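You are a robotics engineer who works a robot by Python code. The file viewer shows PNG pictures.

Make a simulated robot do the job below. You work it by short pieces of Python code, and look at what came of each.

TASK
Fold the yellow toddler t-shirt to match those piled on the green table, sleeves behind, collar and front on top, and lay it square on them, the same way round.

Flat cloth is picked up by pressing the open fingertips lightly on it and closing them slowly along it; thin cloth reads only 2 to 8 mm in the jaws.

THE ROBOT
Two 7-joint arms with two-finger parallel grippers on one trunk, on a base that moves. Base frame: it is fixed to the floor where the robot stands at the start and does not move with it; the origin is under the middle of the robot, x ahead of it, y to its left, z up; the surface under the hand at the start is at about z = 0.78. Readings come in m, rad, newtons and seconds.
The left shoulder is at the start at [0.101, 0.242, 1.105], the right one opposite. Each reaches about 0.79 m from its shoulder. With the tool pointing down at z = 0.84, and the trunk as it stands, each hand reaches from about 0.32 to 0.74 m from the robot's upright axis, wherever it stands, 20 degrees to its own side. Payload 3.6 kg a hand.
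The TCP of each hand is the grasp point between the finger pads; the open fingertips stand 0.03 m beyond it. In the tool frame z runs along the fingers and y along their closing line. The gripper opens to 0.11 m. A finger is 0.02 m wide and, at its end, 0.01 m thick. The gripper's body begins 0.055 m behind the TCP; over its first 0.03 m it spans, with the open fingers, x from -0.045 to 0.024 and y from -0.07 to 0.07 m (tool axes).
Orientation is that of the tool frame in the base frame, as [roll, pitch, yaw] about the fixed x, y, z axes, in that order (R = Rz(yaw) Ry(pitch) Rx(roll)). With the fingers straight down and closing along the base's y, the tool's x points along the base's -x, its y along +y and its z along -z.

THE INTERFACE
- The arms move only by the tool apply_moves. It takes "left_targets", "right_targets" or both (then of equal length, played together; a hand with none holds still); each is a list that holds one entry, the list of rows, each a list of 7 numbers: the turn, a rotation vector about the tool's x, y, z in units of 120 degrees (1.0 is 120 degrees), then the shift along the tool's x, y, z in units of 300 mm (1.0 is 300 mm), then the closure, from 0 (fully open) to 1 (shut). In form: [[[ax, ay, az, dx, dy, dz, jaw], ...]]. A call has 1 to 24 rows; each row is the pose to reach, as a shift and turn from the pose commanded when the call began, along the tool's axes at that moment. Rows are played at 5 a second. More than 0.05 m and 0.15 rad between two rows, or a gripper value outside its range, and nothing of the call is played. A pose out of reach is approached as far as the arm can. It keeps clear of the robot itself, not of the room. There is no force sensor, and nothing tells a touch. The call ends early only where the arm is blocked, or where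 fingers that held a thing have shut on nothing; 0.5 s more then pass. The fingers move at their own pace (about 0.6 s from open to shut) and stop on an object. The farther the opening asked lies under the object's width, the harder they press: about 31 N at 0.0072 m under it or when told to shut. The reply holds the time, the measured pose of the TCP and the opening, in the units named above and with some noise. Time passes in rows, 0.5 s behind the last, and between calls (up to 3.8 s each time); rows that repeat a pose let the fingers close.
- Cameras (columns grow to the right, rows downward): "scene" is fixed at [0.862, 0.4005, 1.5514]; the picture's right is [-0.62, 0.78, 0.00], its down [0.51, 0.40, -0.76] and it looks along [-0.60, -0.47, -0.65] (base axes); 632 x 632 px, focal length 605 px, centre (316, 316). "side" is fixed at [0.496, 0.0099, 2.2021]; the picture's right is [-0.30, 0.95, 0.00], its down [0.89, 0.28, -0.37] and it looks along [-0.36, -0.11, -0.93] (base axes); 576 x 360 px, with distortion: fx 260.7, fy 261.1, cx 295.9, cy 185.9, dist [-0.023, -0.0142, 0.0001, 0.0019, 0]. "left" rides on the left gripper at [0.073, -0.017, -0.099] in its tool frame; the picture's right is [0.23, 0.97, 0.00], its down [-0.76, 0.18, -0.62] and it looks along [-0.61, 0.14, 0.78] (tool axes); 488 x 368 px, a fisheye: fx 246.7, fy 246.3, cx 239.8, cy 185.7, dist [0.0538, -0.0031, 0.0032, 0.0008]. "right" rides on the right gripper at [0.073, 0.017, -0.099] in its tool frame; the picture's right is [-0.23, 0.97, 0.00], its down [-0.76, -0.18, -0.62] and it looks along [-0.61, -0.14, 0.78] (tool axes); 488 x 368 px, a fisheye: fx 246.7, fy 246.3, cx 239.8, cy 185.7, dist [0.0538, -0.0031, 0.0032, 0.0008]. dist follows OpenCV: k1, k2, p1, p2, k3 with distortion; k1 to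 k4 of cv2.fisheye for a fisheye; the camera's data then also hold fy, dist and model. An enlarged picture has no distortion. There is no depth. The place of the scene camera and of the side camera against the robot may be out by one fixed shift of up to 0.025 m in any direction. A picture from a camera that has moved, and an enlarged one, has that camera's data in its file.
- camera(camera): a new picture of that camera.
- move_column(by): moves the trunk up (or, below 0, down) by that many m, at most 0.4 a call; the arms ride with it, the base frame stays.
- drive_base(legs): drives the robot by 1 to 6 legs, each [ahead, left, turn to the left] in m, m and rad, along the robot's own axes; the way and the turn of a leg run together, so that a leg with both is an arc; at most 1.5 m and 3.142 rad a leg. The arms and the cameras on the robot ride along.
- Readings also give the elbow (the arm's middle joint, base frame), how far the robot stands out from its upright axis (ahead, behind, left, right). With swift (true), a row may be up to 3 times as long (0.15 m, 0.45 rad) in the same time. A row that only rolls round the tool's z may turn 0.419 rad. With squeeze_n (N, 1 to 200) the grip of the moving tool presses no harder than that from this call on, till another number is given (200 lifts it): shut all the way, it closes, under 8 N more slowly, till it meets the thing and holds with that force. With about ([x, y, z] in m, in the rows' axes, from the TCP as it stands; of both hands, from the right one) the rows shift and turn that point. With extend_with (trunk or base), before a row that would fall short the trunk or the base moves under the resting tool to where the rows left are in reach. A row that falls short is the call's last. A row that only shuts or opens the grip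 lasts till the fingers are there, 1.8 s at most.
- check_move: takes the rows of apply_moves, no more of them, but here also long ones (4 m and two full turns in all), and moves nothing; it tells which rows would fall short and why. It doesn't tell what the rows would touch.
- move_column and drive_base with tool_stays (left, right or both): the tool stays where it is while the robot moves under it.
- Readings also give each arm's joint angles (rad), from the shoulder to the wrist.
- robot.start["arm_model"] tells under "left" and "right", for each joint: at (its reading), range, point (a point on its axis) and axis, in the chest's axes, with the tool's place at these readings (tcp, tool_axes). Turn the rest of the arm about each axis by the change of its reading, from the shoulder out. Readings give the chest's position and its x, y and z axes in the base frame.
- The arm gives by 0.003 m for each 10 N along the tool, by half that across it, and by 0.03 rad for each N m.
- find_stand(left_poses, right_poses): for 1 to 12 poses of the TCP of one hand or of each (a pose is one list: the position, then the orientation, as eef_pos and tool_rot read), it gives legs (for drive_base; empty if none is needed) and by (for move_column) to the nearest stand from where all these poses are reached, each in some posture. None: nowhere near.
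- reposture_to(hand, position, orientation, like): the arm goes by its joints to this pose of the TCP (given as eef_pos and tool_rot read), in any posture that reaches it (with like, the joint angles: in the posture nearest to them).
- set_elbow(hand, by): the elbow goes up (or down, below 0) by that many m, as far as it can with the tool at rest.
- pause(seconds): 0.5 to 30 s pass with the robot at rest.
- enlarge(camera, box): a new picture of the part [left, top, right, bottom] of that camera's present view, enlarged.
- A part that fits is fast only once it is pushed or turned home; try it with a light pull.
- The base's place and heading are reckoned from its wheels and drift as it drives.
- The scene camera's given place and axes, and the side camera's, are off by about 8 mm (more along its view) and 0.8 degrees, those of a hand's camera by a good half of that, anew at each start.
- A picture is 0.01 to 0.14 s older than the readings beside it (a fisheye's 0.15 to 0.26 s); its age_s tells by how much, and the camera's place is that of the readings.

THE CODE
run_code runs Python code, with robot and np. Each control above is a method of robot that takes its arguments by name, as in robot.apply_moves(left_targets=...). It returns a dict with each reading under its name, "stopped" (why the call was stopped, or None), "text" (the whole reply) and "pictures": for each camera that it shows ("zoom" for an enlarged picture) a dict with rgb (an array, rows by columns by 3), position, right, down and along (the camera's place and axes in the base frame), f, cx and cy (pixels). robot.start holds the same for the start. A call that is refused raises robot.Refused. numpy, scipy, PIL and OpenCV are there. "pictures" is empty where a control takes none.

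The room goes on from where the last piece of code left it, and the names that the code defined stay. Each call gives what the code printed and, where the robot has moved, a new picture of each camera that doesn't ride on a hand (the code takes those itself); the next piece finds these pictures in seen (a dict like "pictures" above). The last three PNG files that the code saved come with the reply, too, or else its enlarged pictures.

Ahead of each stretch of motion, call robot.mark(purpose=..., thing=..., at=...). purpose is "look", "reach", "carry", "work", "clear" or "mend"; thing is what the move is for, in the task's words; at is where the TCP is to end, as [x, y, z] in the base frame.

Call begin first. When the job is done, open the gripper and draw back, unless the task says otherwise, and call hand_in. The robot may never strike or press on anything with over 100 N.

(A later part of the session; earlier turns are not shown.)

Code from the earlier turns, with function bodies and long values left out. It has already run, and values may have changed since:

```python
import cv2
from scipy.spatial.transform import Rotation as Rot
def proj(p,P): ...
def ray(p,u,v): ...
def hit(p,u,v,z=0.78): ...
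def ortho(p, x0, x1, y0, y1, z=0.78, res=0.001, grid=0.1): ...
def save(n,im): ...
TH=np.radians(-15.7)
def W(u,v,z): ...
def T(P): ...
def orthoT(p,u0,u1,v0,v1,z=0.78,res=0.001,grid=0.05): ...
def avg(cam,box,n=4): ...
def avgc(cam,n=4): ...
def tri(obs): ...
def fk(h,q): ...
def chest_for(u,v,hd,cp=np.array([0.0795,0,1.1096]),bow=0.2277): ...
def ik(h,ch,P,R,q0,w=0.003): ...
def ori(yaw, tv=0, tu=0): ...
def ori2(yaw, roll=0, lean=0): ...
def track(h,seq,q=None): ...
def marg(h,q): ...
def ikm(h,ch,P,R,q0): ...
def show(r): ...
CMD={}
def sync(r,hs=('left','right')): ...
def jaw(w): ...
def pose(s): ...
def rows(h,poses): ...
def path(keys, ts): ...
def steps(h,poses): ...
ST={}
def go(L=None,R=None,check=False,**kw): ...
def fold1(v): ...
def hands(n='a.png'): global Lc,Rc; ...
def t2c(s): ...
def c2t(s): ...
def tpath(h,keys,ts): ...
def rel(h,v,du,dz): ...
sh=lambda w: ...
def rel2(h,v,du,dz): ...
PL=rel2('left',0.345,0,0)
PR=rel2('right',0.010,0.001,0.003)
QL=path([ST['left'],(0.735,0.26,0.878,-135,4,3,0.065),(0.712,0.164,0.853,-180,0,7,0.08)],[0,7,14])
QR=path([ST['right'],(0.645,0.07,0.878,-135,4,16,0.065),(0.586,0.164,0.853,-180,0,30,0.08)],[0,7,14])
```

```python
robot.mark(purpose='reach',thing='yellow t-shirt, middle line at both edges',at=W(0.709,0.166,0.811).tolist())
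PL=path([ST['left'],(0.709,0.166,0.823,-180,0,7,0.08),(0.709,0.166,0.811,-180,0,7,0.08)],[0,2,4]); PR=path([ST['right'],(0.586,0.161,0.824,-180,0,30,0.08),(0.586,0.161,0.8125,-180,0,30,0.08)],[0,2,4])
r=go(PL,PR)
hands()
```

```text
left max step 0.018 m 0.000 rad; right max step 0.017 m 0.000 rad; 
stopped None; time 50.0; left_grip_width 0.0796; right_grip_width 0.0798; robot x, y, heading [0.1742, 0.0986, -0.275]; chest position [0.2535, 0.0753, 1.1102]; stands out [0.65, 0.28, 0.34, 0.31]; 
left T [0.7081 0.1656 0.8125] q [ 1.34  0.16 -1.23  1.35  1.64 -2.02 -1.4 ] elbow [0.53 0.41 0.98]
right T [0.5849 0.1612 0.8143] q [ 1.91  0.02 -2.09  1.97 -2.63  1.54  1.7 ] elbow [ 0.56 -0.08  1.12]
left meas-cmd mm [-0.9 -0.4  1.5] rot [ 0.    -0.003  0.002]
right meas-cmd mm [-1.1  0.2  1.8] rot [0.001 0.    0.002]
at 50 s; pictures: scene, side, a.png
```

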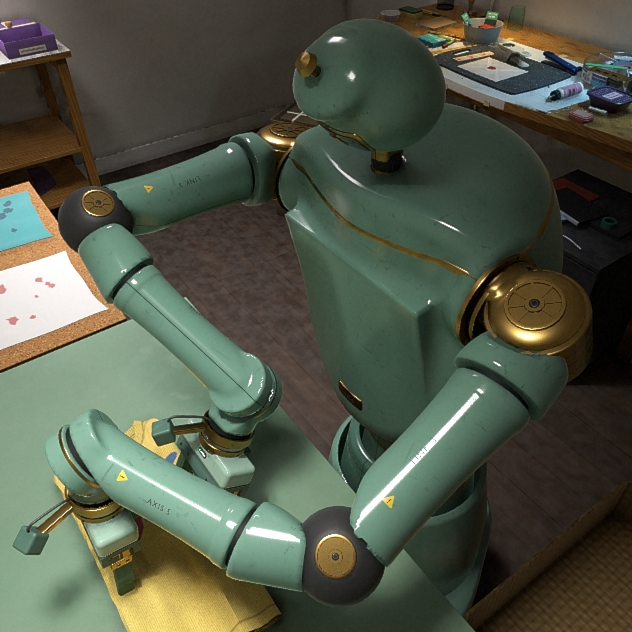

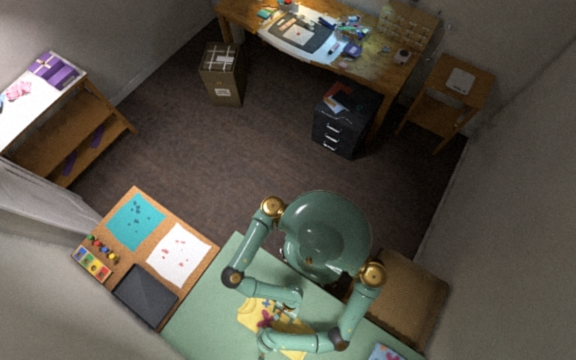

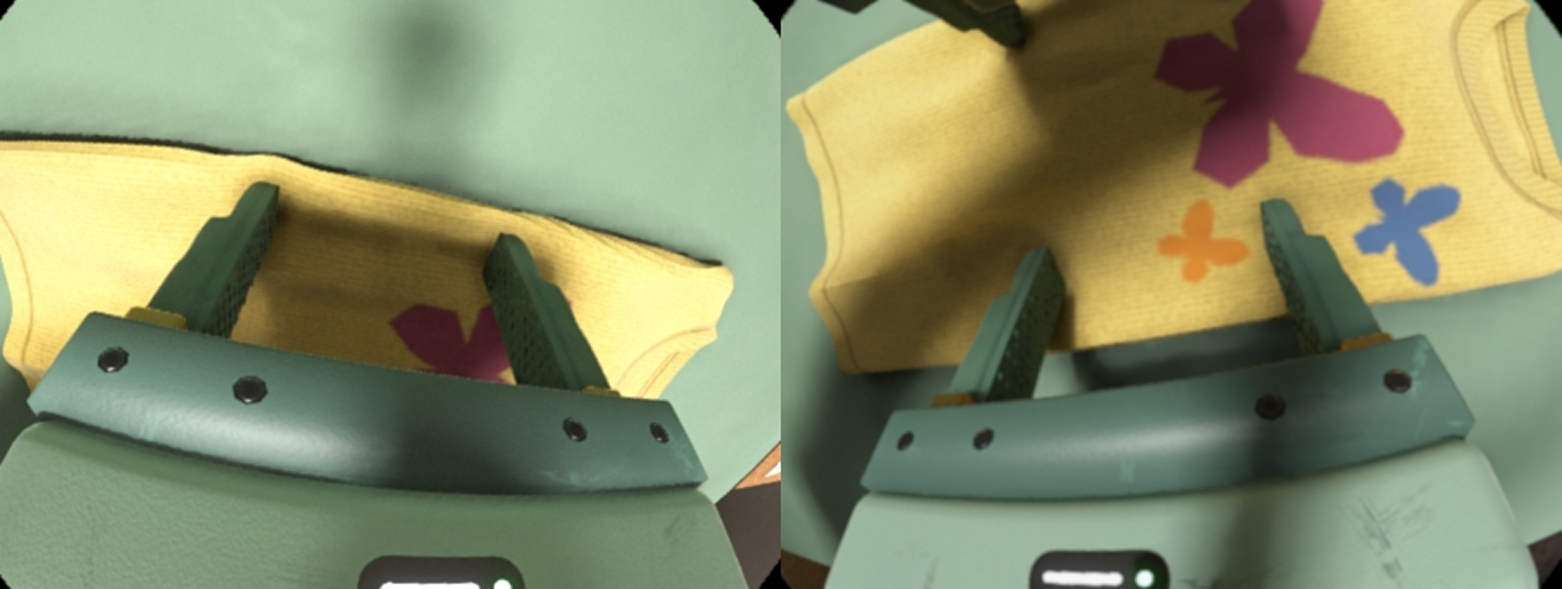

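```python
robot.mark(purpose='work',thing='yellow t-shirt, pinch the middle line',at=W(0.709,0.166,0.810).tolist())
ws=[0.077,0.071,0.065,0.059,0.053,0.047,0.041,0.035,0.029,0.023,0.016,0.0,0.0]
dz=[0.0008,0.0012]+[0.0012+0.00003*i for i in range(1,12)]
r=go([(0.709,0.166,0.811-d,-180,0,7,w) for w,d in zip(ws,dz)],[(0.586,0.161,0.8125-d,-180,0,30,w) for w,d in zip(ws,dz)])
hands()
save('b.png',cv2.resize(robot.enlarge(camera='left',box=[180,60,310,190])['pictures']['zoom']['rgb'],None,fx=1.5,fy=1.5))
save('c.png',robot.enlarge(camera='scene',box=[50,400,282,632])['pictures']['zoom']['rgb'])
```

```text
left max step 0.001 m 0.000 rad; right max step 0.001 m 0.000 rad; 
stopped None; time 59.7; left_grip_width 0.0088; right_grip_width 0.009; robot x, y, heading [0.1742, 0.0985, -0.275]; chest position [0.2534, 0.0752, 1.1096]; stands out [0.65, 0.28, 0.34, 0.31]; 
left T [0.708  0.1657 0.812 ] q [ 1.33  0.16 -1.21  1.36  1.63 -2.04 -1.4 ] elbow [0.53 0.41 0.97]
right T [0.5848 0.1613 0.814 ] q [ 1.91  0.02 -2.09  1.97 -2.64  1.55  1.7 ] elbow [ 0.56 -0.08  1.12]
left meas-cmd mm [-1.  -0.3  2.5] rot [-0.001 -0.002  0.003]
right meas-cmd mm [-1.2  0.3  3. ] rot [ 0.002  0.005 -0.   ]
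at 60 s; pictures: scene, side, a.png, b.png, c.png
```

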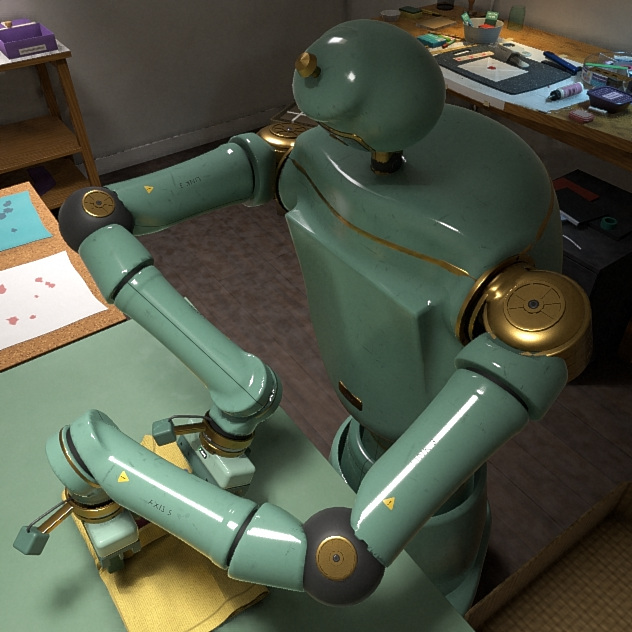

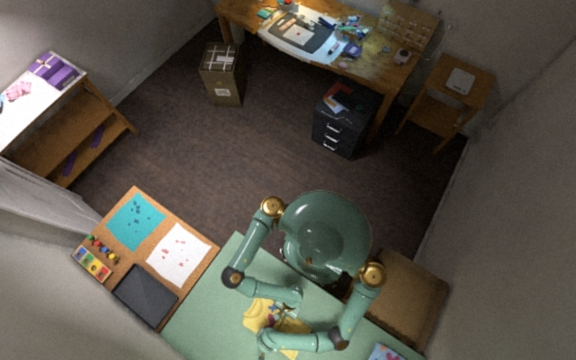

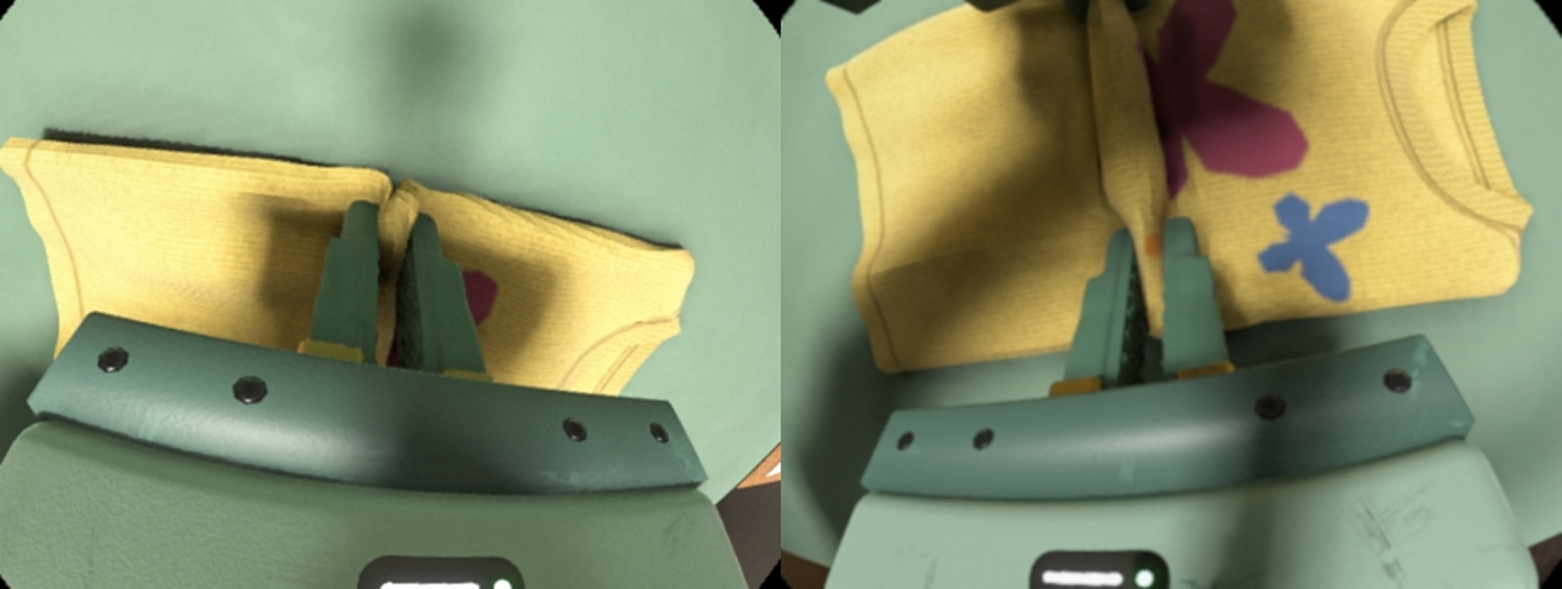

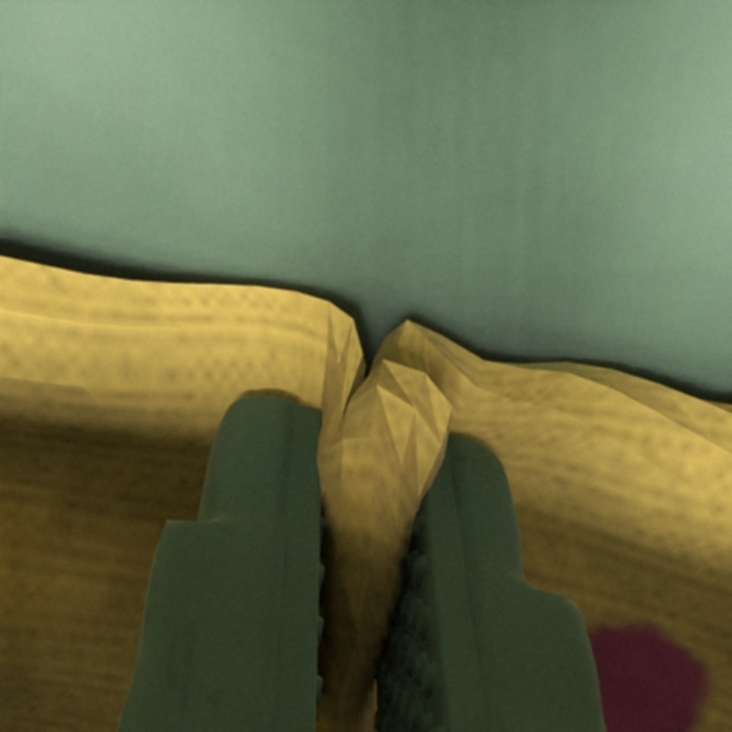

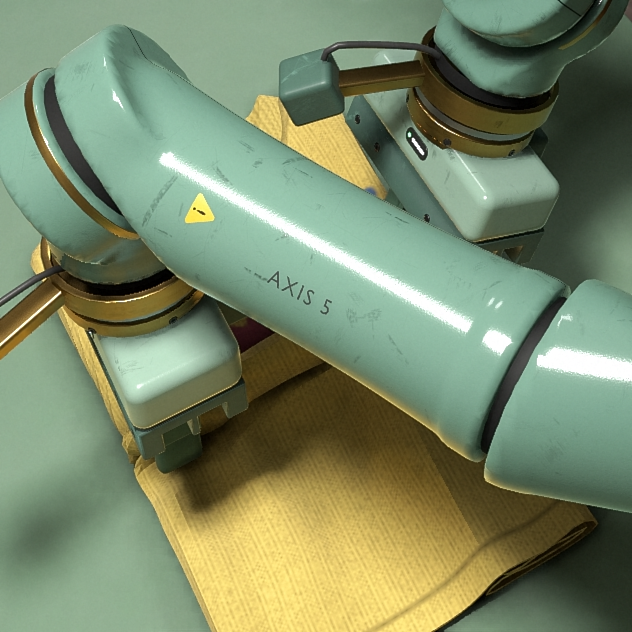

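```python
robot.mark(purpose='work',thing='yellow t-shirt, fold in half by lifting its middle',at=W(0.709,0.164,1.045).tolist())
ts=[0,2,11,13]
PL=path([ST['left'],(0.709,0.166,0.835,-180,0,7,0),(0.710,0.164,1.02,-180,0,7,0),(0.710,0.164,1.045,-180,0,7,0)],ts)
PR=path([ST['right'],(0.586,0.161,0.8365,-180,0,30,0),(0.586,0.162,1.0215,-180,0,30,0),(0.586,0.162,1.0465,-180,0,30,0)],ts)
r=go(PL,PR)
hands()
save('b.png',robot.enlarge(camera='scene',box=[0,330,302,632])['pictures']['zoom']['rgb'])
```

```text
left max step 0.023 m 0.000 rad; right max step 0.023 m 0.000 rad; 
stopped None; time 62.9; left_grip_width 0.0084; right_grip_width 0.0086; robot x, y, heading [0.1742, 0.0986, -0.275]; chest position [0.2541, 0.075, 1.1096]; stands out [0.65, 0.28, 0.33, 0.32]; 
left T [0.7093 0.1636 1.0459] q [ 1.87  0.14 -1.23  1.31  2.34 -2.4  -1.1 ] elbow [0.55 0.4  1.14]
right T [0.5851 0.1622 1.0481] q [ 2.36  0.16 -1.7   2.   -2.13  1.74  1.3 ] elbow [ 0.51 -0.12  1.27]
left meas-cmd mm [-0.7 -0.4  0.9] rot [ 0.002 -0.    -0.   ]
right meas-cmd mm [-0.9  0.2  1.6] rot [-0.002  0.001  0.002]
at 63 s; pictures: scene, side, a.png, b.png
```

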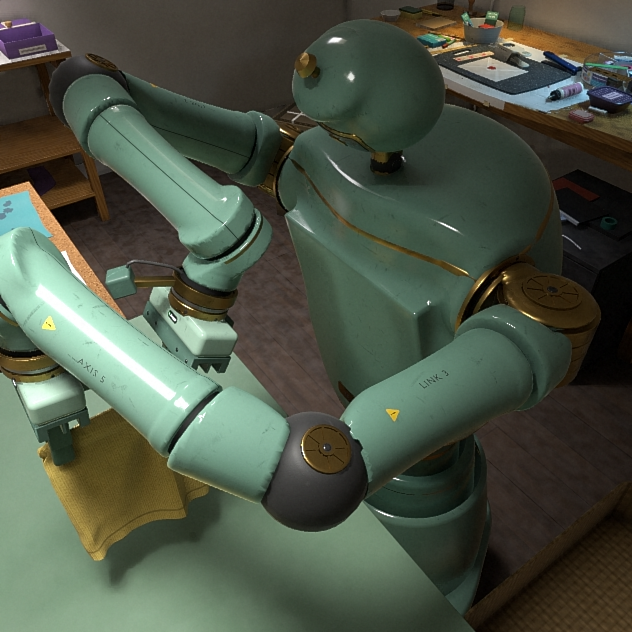

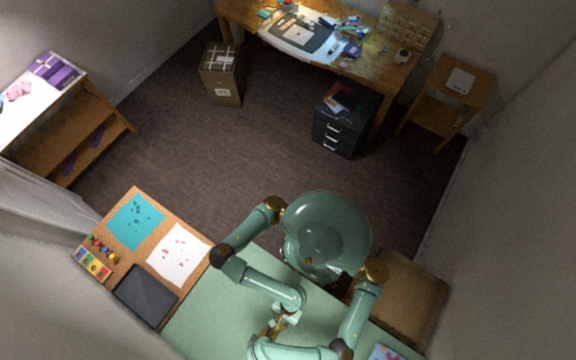

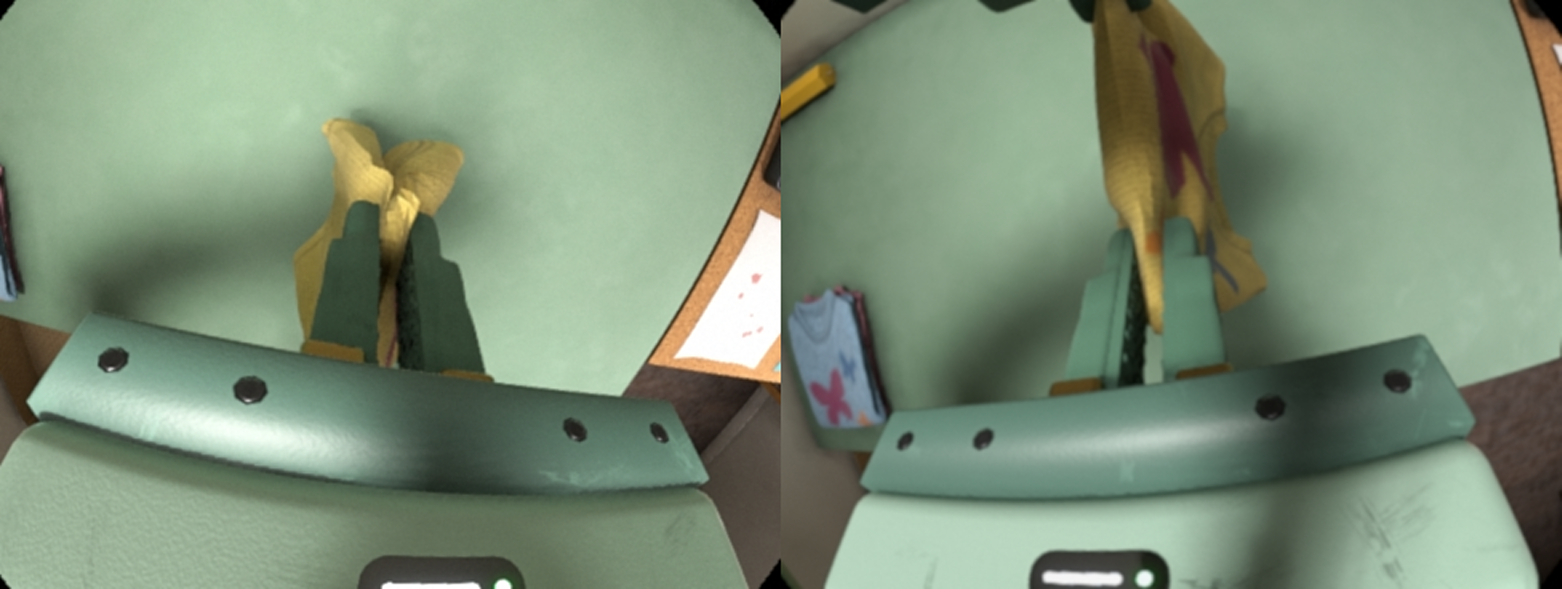

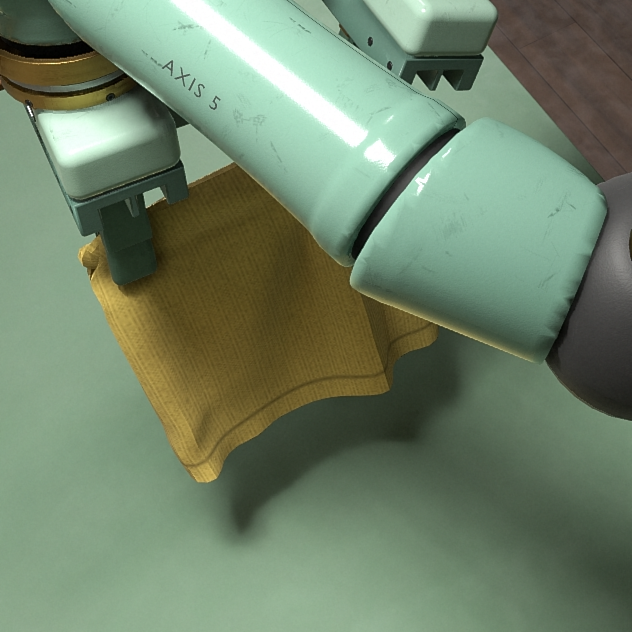

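```python
def place_keys(h,vc=0.678,r1=-48,r2=-40):
    ln=7 if h=='left' else 30
    v=vc+(0.062 if h=='left' else -0.062)
    out=[]
    for u,z,ro in((0.66,1.0,r1),(0.66,0.968,r1),(0.58,0.93,r1),(0.52,0.875,(r1+r2)/2),(0.471,0.836,r2),(0.43,0.87,r2+8)):
        # (u,z) is the point 0.03 from the TCP straight along the cloth
        a=np.radians(-ro); out.append((u-0.03*np.sin(a),v,z+0.03*np.cos(a),-90,ro,ln,0))
    return out
for su,sv in((0.141,0.142),(0.165,0.15)):
  for hd in(45,52,58):
    ch=chest_for(su,sv,np.radians(hd))
    for h in('left','right'):
        q=np.array(r[h+'_joint angles']); o=[];ev=0
        for s in place_keys(h):
            q,e,pts=ikm(h,ch,W(*s[:3]),ori2(*s[3:6]),q); m=marg(h,q); ev=max(ev,T(pts[3])[1])
            o.append('%.3f j%d %.2f'%(e,m.argmin()+1,m.min()))
        print(su,hd,h[0],' | '.join(o),'elbow v %.2f'%ev)
def p6(s): return [*W(*s[:3]).tolist(),*Rot.from_matrix(ori2(*s[3:6])).as_euler('xyz').tolist()]
fs=robot.find_stand(left_poses=[p6(s) for s in place_keys('left')],right_poses=[p6(s) for s in place_keys('right')]); print(fs['text'] if fs else None)
```

```text
0.141 45 l 0.000 j2 0.65 | 0.000 j2 0.67 | 0.000 j2 0.98 | 0.000 j4 0.99 | 0.000 j4 0.89 | 0.000 j4 0.79 elbow v 0.69
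0.141 45 r 0.000 j5 0.44 | 0.000 j5 0.40 | 0.000 j2 0.28 | 0.000 j2 0.17 | 0.000 j2 0.09 | 0.000 j2 0.11 elbow v 0.33
0.141 52 l 0.001 j2 0.31 | 0.000 j2 0.33 | 0.000 j2 0.75 | 0.000 j2 0.91 | 0.000 j2 1.03 | 0.000 j4 0.94 elbow v 0.68
0.141 52 r 0.000 j5 0.38 | 0.000 j5 0.34 | 0.000 j5 0.31 | 0.000 j5 0.28 | 0.000 j2 0.22 | 0.000 j2 0.24 elbow v 0.36
0.141 58 l 0.020 j2 0.10 | 0.019 j2 0.11 | 0.000 j2 0.53 | 0.000 j2 0.72 | 0.000 j2 0.84 | 0.000 j2 0.91 elbow v 0.66
0.141 58 r 0.000 j5 0.32 | 0.000 j5 0.27 | 0.000 j5 0.27 | 0.000 j5 0.27 | 0.000 j5 0.26 | 0.000 j2 0.35 elbow v 0.38
0.165 45 l 0.000 j2 0.77 | 0.000 j2 0.78 | 0.000 j4 1.03 | 0.000 j4 0.87 | 0.000 j4 0.78 | 0.000 j4 0.69 elbow v 0.70
0.165 45 r 0.000 j2 0.43 | 0.000 j5 0.38 | 0.000 j2 0.25 | 0.000 j2 0.13 | 0.000 j2 0.05 | 0.000 j2 0.07 elbow v 0.34
0.165 52 l 0.000 j2 0.50 | 0.000 j2 0.52 | 0.000 j2 0.84 | 0.000 j2 1.00 | 0.000 j4 0.92 | 0.000 j4 0.83 elbow v 0.69
0.165 52 r 0.000 j5 0.38 | 0.000 j5 0.33 | 0.000 j5 0.31 | 0.000 j2 0.26 | 0.000 j2 0.17 | 0.000 j2 0.20 elbow v 0.37
0.165 58 l 0.002 j2 0.18 | 0.001 j2 0.20 | 0.000 j2 0.64 | 0.000 j2 0.81 | 0.000 j2 0.92 | 0.000 j4 0.96 elbow v 0.67
0.165 58 r 0.000 j5 0.32 | 0.000 j5 0.27 | 0.000 j3 0.27 | 0.000 j5 0.27 | 0.000 j5 0.26 | 0.000 j2 0.30 elbow v 0.39
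legs: [[0.15, 0.0, 0.0], [0.0, 0.0, 1.047]]
by: 0.1
at 64 s; pictures: scene, side
```

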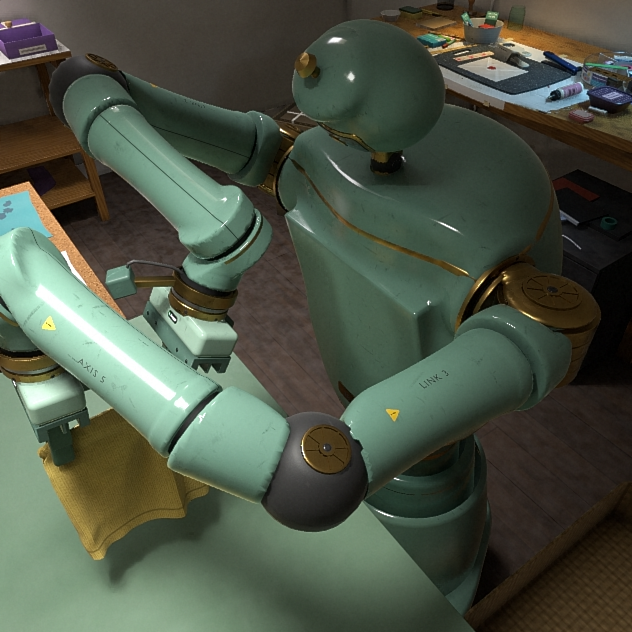

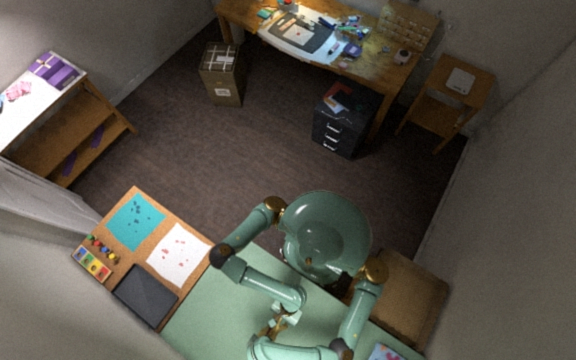

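```python
def test_stand(su,sv,hd,keys):
    B0=W(0.141,0.142,0); B1=W(su,sv,0); Rz=Rot.from_euler('z',-np.radians(hd)).as_matrix(); a={}
    for h in('left','right'):
        ps=[(Rz@(P-B1)+B0,Rz@R,j) for P,R,j in map(pose,keys[h])]
        a[h+'_targets']=[rows(h,ps)]
    return robot.check_move(**a)['text']
for su,sv,hd in((0.141,0.142,46),(0.141,0.142,50),(0.165,0.15,46),(0.165,0.15,50),(0.165,0.15,54)):
    print(su,sv,hd,test_stand(su,sv,hd,{h:place_keys(h) for h in('left','right')}))
```

```text
0.141 0.142 46 every row is in reach
0.141 0.142 50 every row is in reach
0.165 0.15 46 every row is in reach
0.165 0.15 50 every row is in reach
0.165 0.15 54 every row is in reach
at 64 s; pictures: scene, side
```

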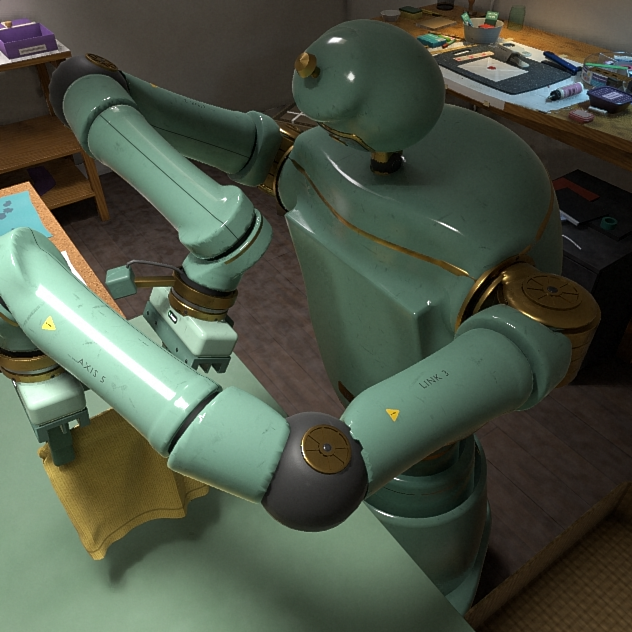

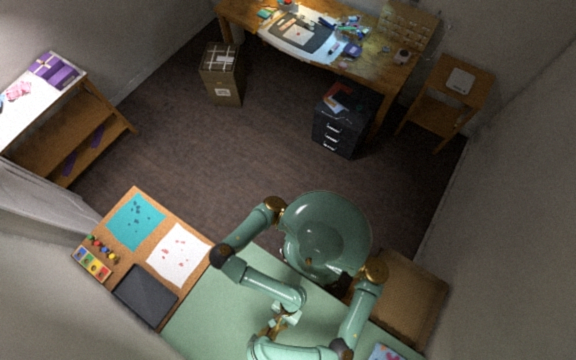

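```python
robot.mark(purpose='carry',thing='yellow t-shirt, to the pile',at=W(0.505,0.58,1.045).tolist())
r=robot.drive_base(legs=[[0,0,float(np.radians(48))]]); show(r)
print(T([*r['robot x, y, heading'][:2],0]),np.degrees(r['robot x, y, heading'][2]-TH))
hands()
save('b.png',np.hstack([orthoT(p,0.35,0.75,0.5,0.9,z=0.815,res=0.0006) for p in(Lc,Rc)]))
save('c.png',cv2.resize(avg('side',[280,280,480,360],2)['rgb'],None,fx=2,fy=2))
```

```text
stopped None; time 67.1; left_grip_width 0.0084; right_grip_width 0.0086; robot x, y, heading [0.1769, 0.0981, 0.567]; chest position [0.244, 0.1409, 1.1097]; stands out [0.65, 0.31, 0.33, 0.32]; 
left T [0.5014 0.5797 1.0459] q [ 1.86  0.14 -1.23  1.31  2.33 -2.4  -1.1 ] elbow [0.22 0.62 1.14]
right T [0.4203 0.4856 1.0476] q [ 2.36  0.16 -1.7   2.   -2.13  1.74  1.3 ] elbow [0.58 0.24 1.27]
[0.14375427 0.14230928 0.        ] 48.18670698391768
at 67 s; pictures: scene, side, a.png, b.png, c.png
```

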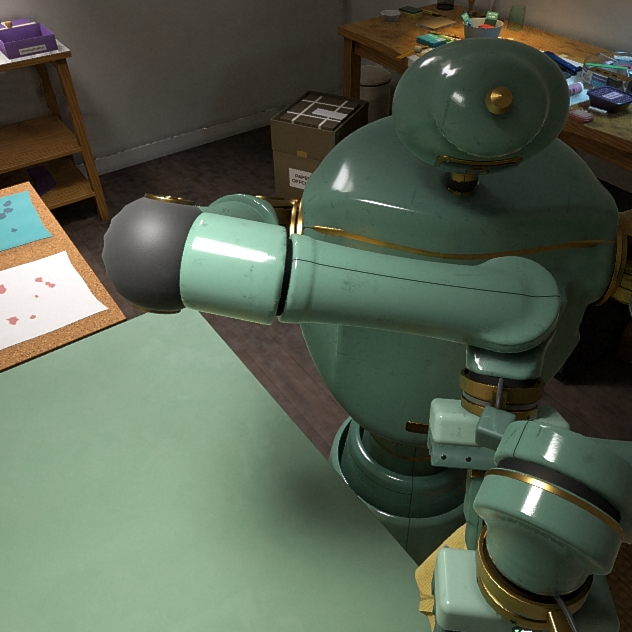

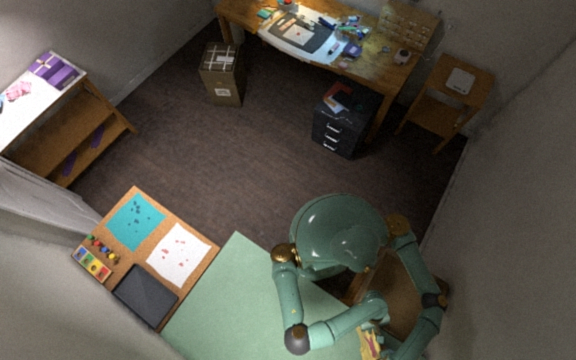

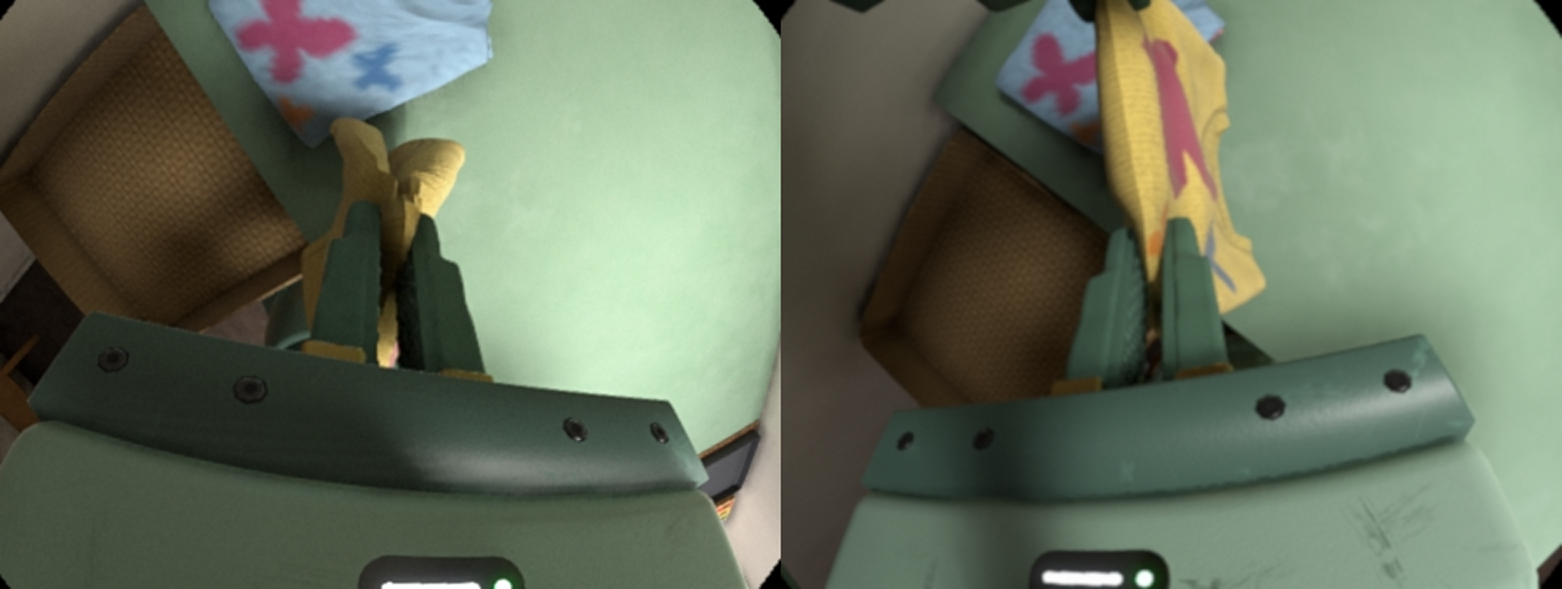

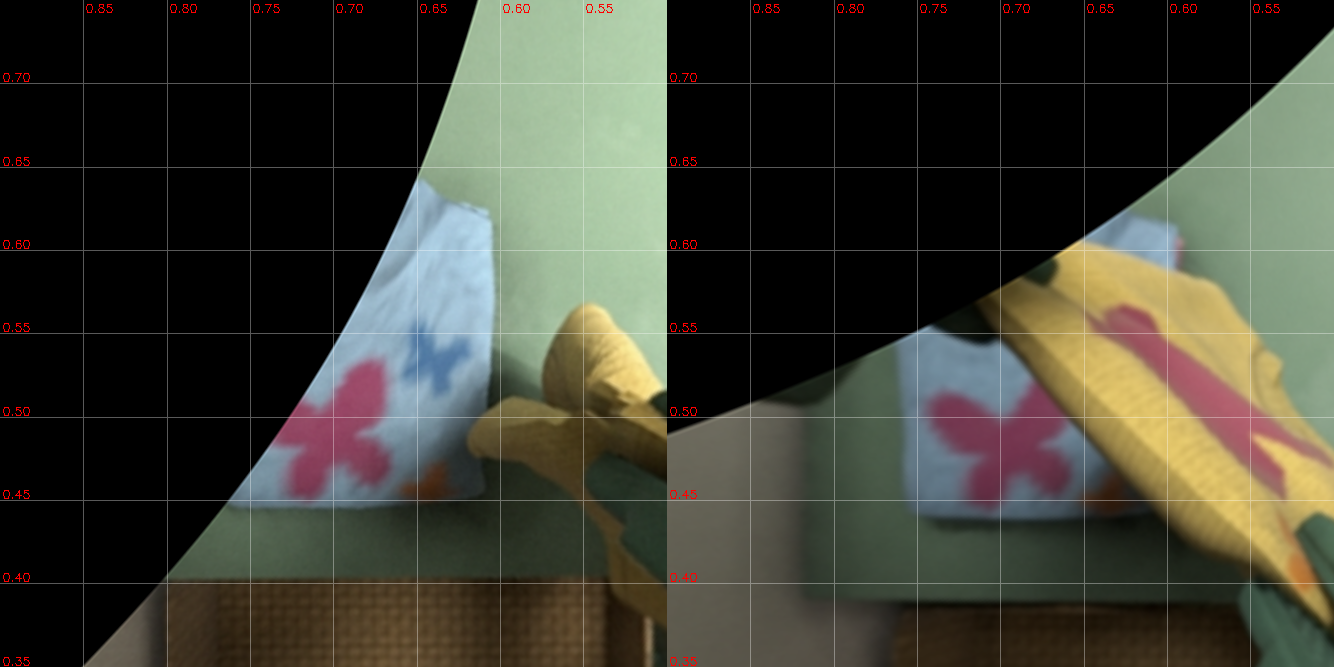

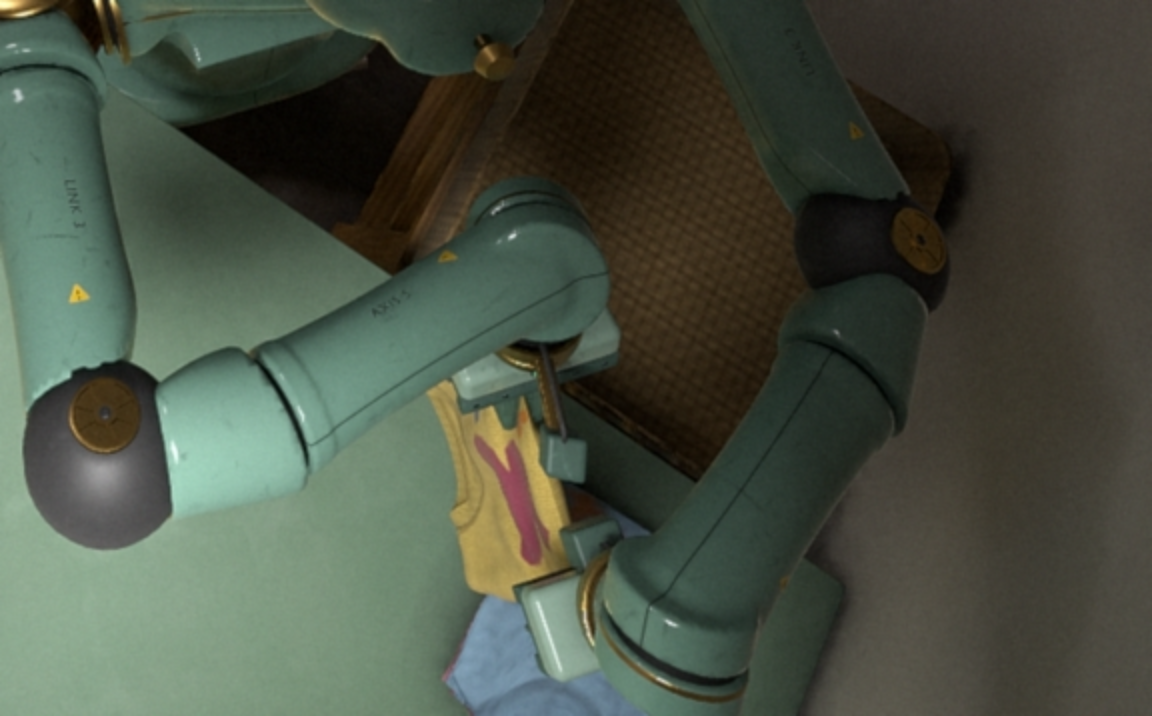

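```python
sync(r)
for h in('left','right'): CMD[h][0]=CMD[h][0]-np.array([-0.0005,-0.0005,0.001])
mid=T((CMD['left'][0]+CMD['right'][0])/2); dd=T(CMD['left'][0]-CMD['right'][0]); print(mid,dd,np.linalg.norm(dd[:2]),np.degrees(np.arctan2(dd[1],dd[0])))
def pair(ms,w=0,half=0.062):
    # ms rows: (u,v,z,yaw,roll) of the point midway between the TCPs
    L=[];R=[]
    for u,v,z,yw,ro in ms:
        a=np.radians(yw+180); d=half*np.array([np.cos(a),np.sin(a)])
        L.append((u+d[0],v+d[1],z-0.00075,yw,ro,7,w)); R.append((u-d[0],v-d[1],z+0.00075,yw,ro,30,w))
    return L,R
def cp(u,z,ro,vc=0.678):
    a=np.radians(-ro); return (u-0.03*np.sin(a),vc,z+0.03*np.cos(a),-90,ro)
M0=(*mid,-131.6,0)
ms=path([M0,(0.56,0.625,1.04,-105,-22),cp(0.662,1.005,-48)],[0,7,14])
PL,PR=pair(ms)
lay=path([ms[-1],cp(0.662,0.970,-48),cp(0.63,0.953,-48),cp(0.58,0.928,-48),cp(0.52,0.875,-45),cp(0.49,0.848,-42),cp(0.472,0.836,-40)],[0,2,3,4,5,6,7])
a,b=pair(lay)
c=go(PL+a,PR+b,check=True)
if 'every row' in c['text']:
    robot.mark(purpose='carry',thing='yellow t-shirt, onto the pile',at=W(*PL[-1][:3]).tolist())
    r=go(PL,PR); MC=ms[-1]
    hands()
    save('b.png',np.hstack([orthoT(p,0.35,0.75,0.5,0.9,z=0.815,res=0.0006) for p in(Lc,Rc)]))
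    save('c.png',cv2.resize(avg('side',[280,280,480,360],2)['rgb'],None,fx=2,fy=2))
```

```text
[0.46119622 0.53329626 1.04575   ] [ 0.08117167  0.09407486 -0.0017    ] 0.12425345065630967 49.21101879784082
left max step 0.078 m 0.096 rad; right max step 0.078 m 0.095 rad; every row is in reach
left max step 0.022 m 0.096 rad; right max step 0.023 m 0.095 rad; 
stopped None; time 70.7; left_grip_width 0.0082; right_grip_width 0.0084; robot x, y, heading [0.1769, 0.0982, 0.567]; chest position [0.244, 0.1412, 1.1097]; stands out [0.81, 0.31, 0.31, 0.33]; 
left T [0.639  0.7392 1.0254] q [ 1.67  0.04 -0.9   0.71  1.43 -1.23 -1.52] elbow [0.24 0.6  1.08]
right T [0.6392 0.6155 1.0269] q [ 2.29  0.13 -2.15  1.48 -2.42  1.3   0.25] elbow [0.59 0.26 1.24]
left meas-cmd mm [-0.7 -0.8  1.1] rot [ 0.004 -0.    -0.002]
right meas-cmd mm [-0.5 -0.5  1.1] rot [0.003 0.    0.001]
at 71 s; pictures: scene, side, a.png, b.png, c.png
```

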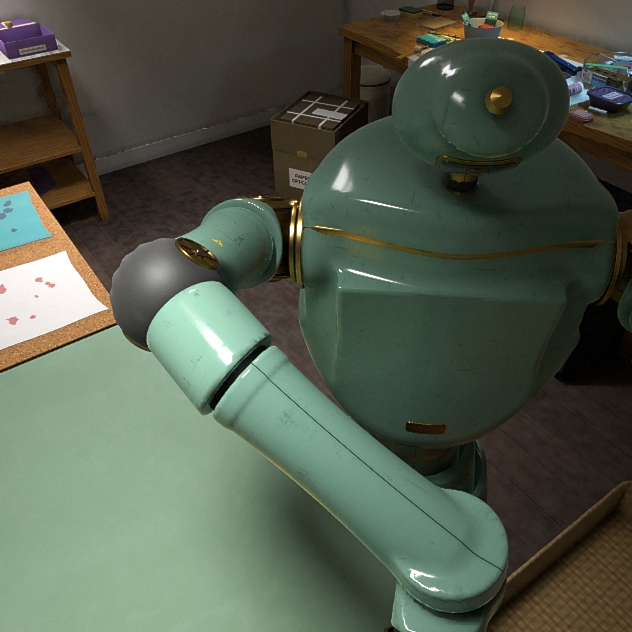

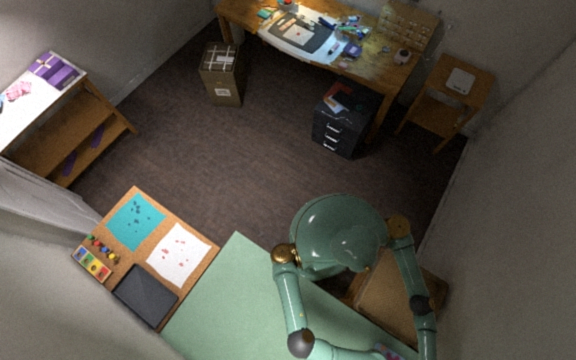

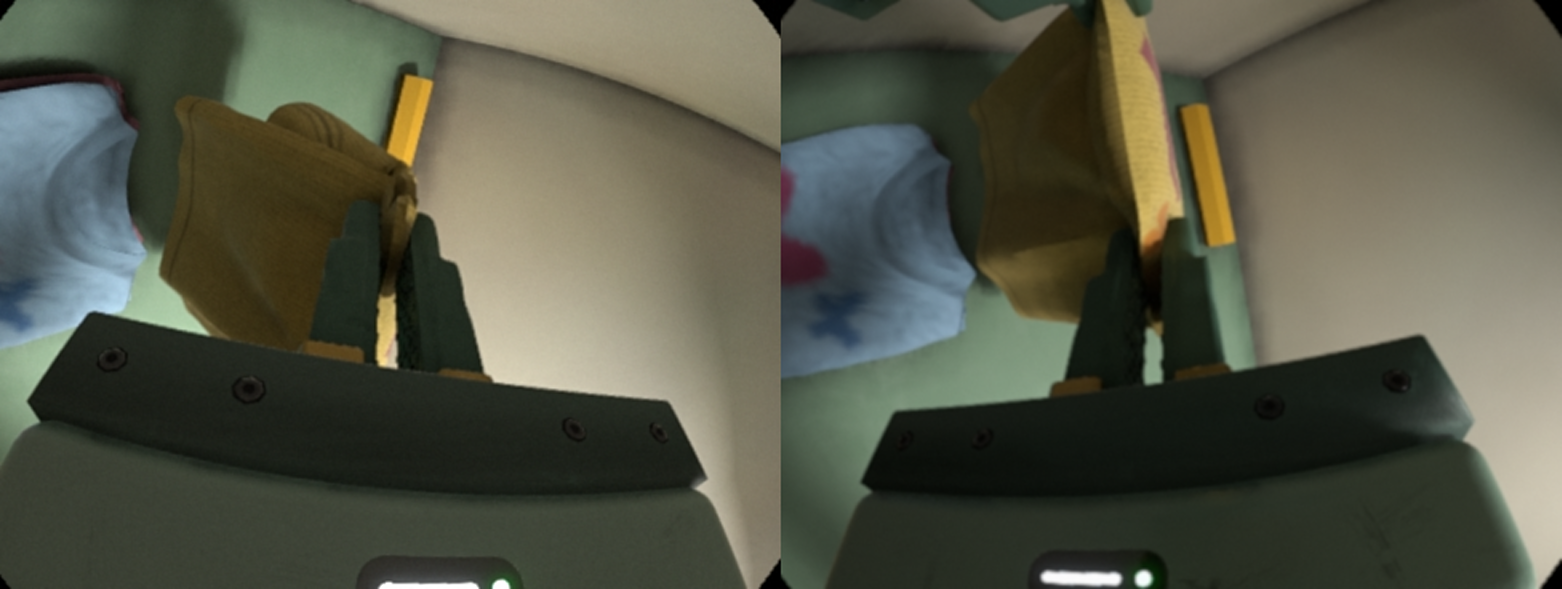

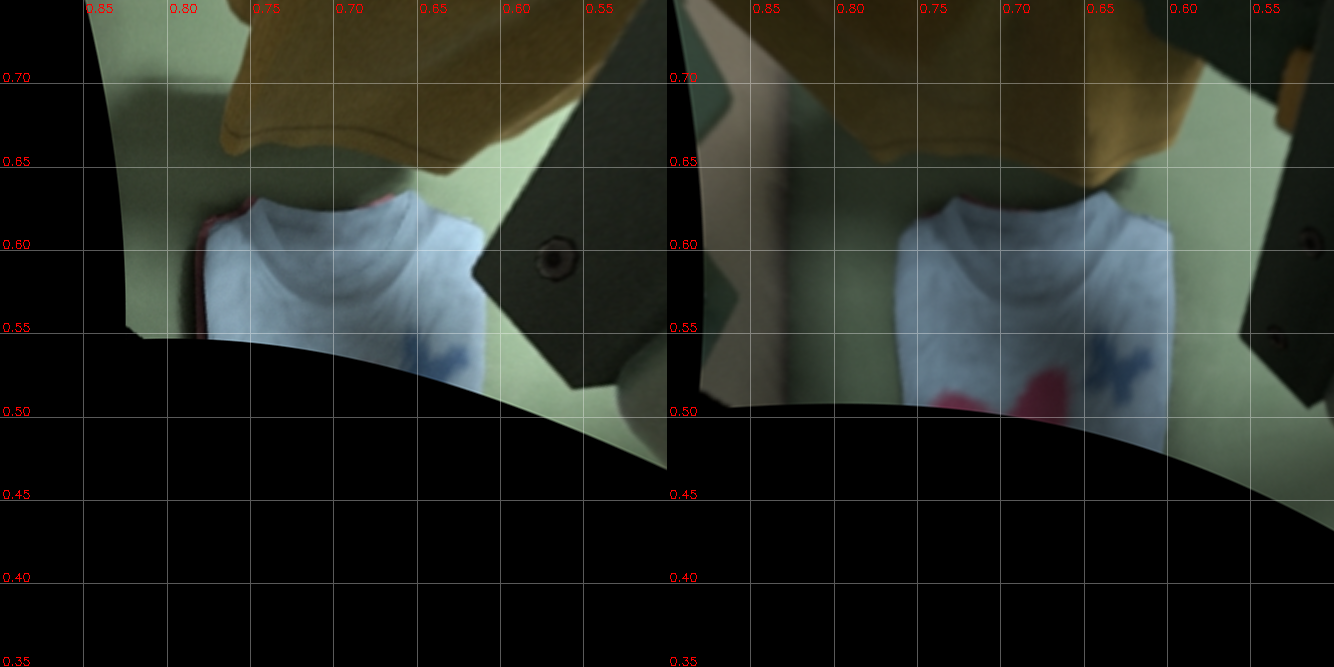

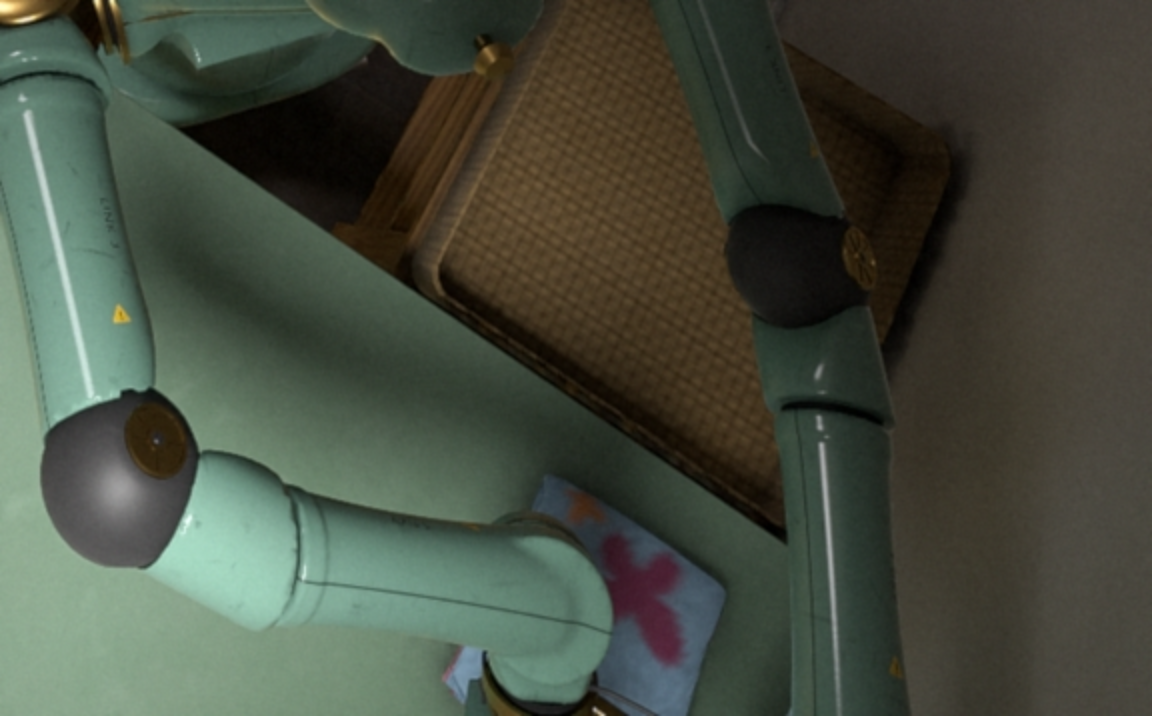

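```python
vc=0.682
lay=path([MC,cp(0.667,0.967,-48,vc),cp(0.635,0.952,-48,vc),cp(0.58,0.925,-48,vc),cp(0.52,0.874,-45,vc),cp(0.494,0.850,-42,vc),cp(0.478,0.837,-41,vc)],[0,3,6,10,15,18,20])
PL,PR=pair(lay)
c=go(PL,PR,check=True)
if 'every row' in c['text']:
    robot.mark(purpose='carry',thing='yellow t-shirt, lay it on the pile',at=W(*PL[-1][:3]).tolist())
    r=go(PL,PR); MC=lay[-1]
    hands()
    save('b.png',np.hstack([orthoT(p,0.38,0.72,0.53,0.83,z=0.825,res=0.0005) for p in(Lc,Rc)]))
    save('c.png',orthoT(avg('side',[280,300,480,360],3),0.35,0.72,0.48,0.85,z=0.825,res=0.0005))
```

```text
left max step 0.016 m 0.020 rad; right max step 0.016 m 0.020 rad; every row is in reach
left max step 0.016 m 0.020 rad; right max step 0.016 m 0.020 rad; 
stopped None; time 77.0; left_grip_width 0.0082; right_grip_width 0.0084; robot x, y, heading [0.1769, 0.0982, 0.567]; chest position [0.244, 0.1411, 1.1095]; stands out [0.69, 0.31, 0.49, 0.31]; 
left T [0.4579 0.7436 0.8596] q [ 1.18  0.64 -0.96  1.54  1.36 -1.2  -1.32] elbow [0.05 0.66 0.97]
right T [0.4584 0.6191 0.8617] q [ 1.99 -0.25 -2.18  1.48 -2.61  1.5   0.65] elbow [0.51 0.34 1.15]
left meas-cmd mm [-0.5 -0.4  0.7] rot [-0.003  0.004 -0.   ]
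right meas-cmd mm [ 0.  -0.9  1.3] rot [-0.001  0.001 -0.001]
at 77 s; pictures: scene, side, a.png, b.png, c.png
```

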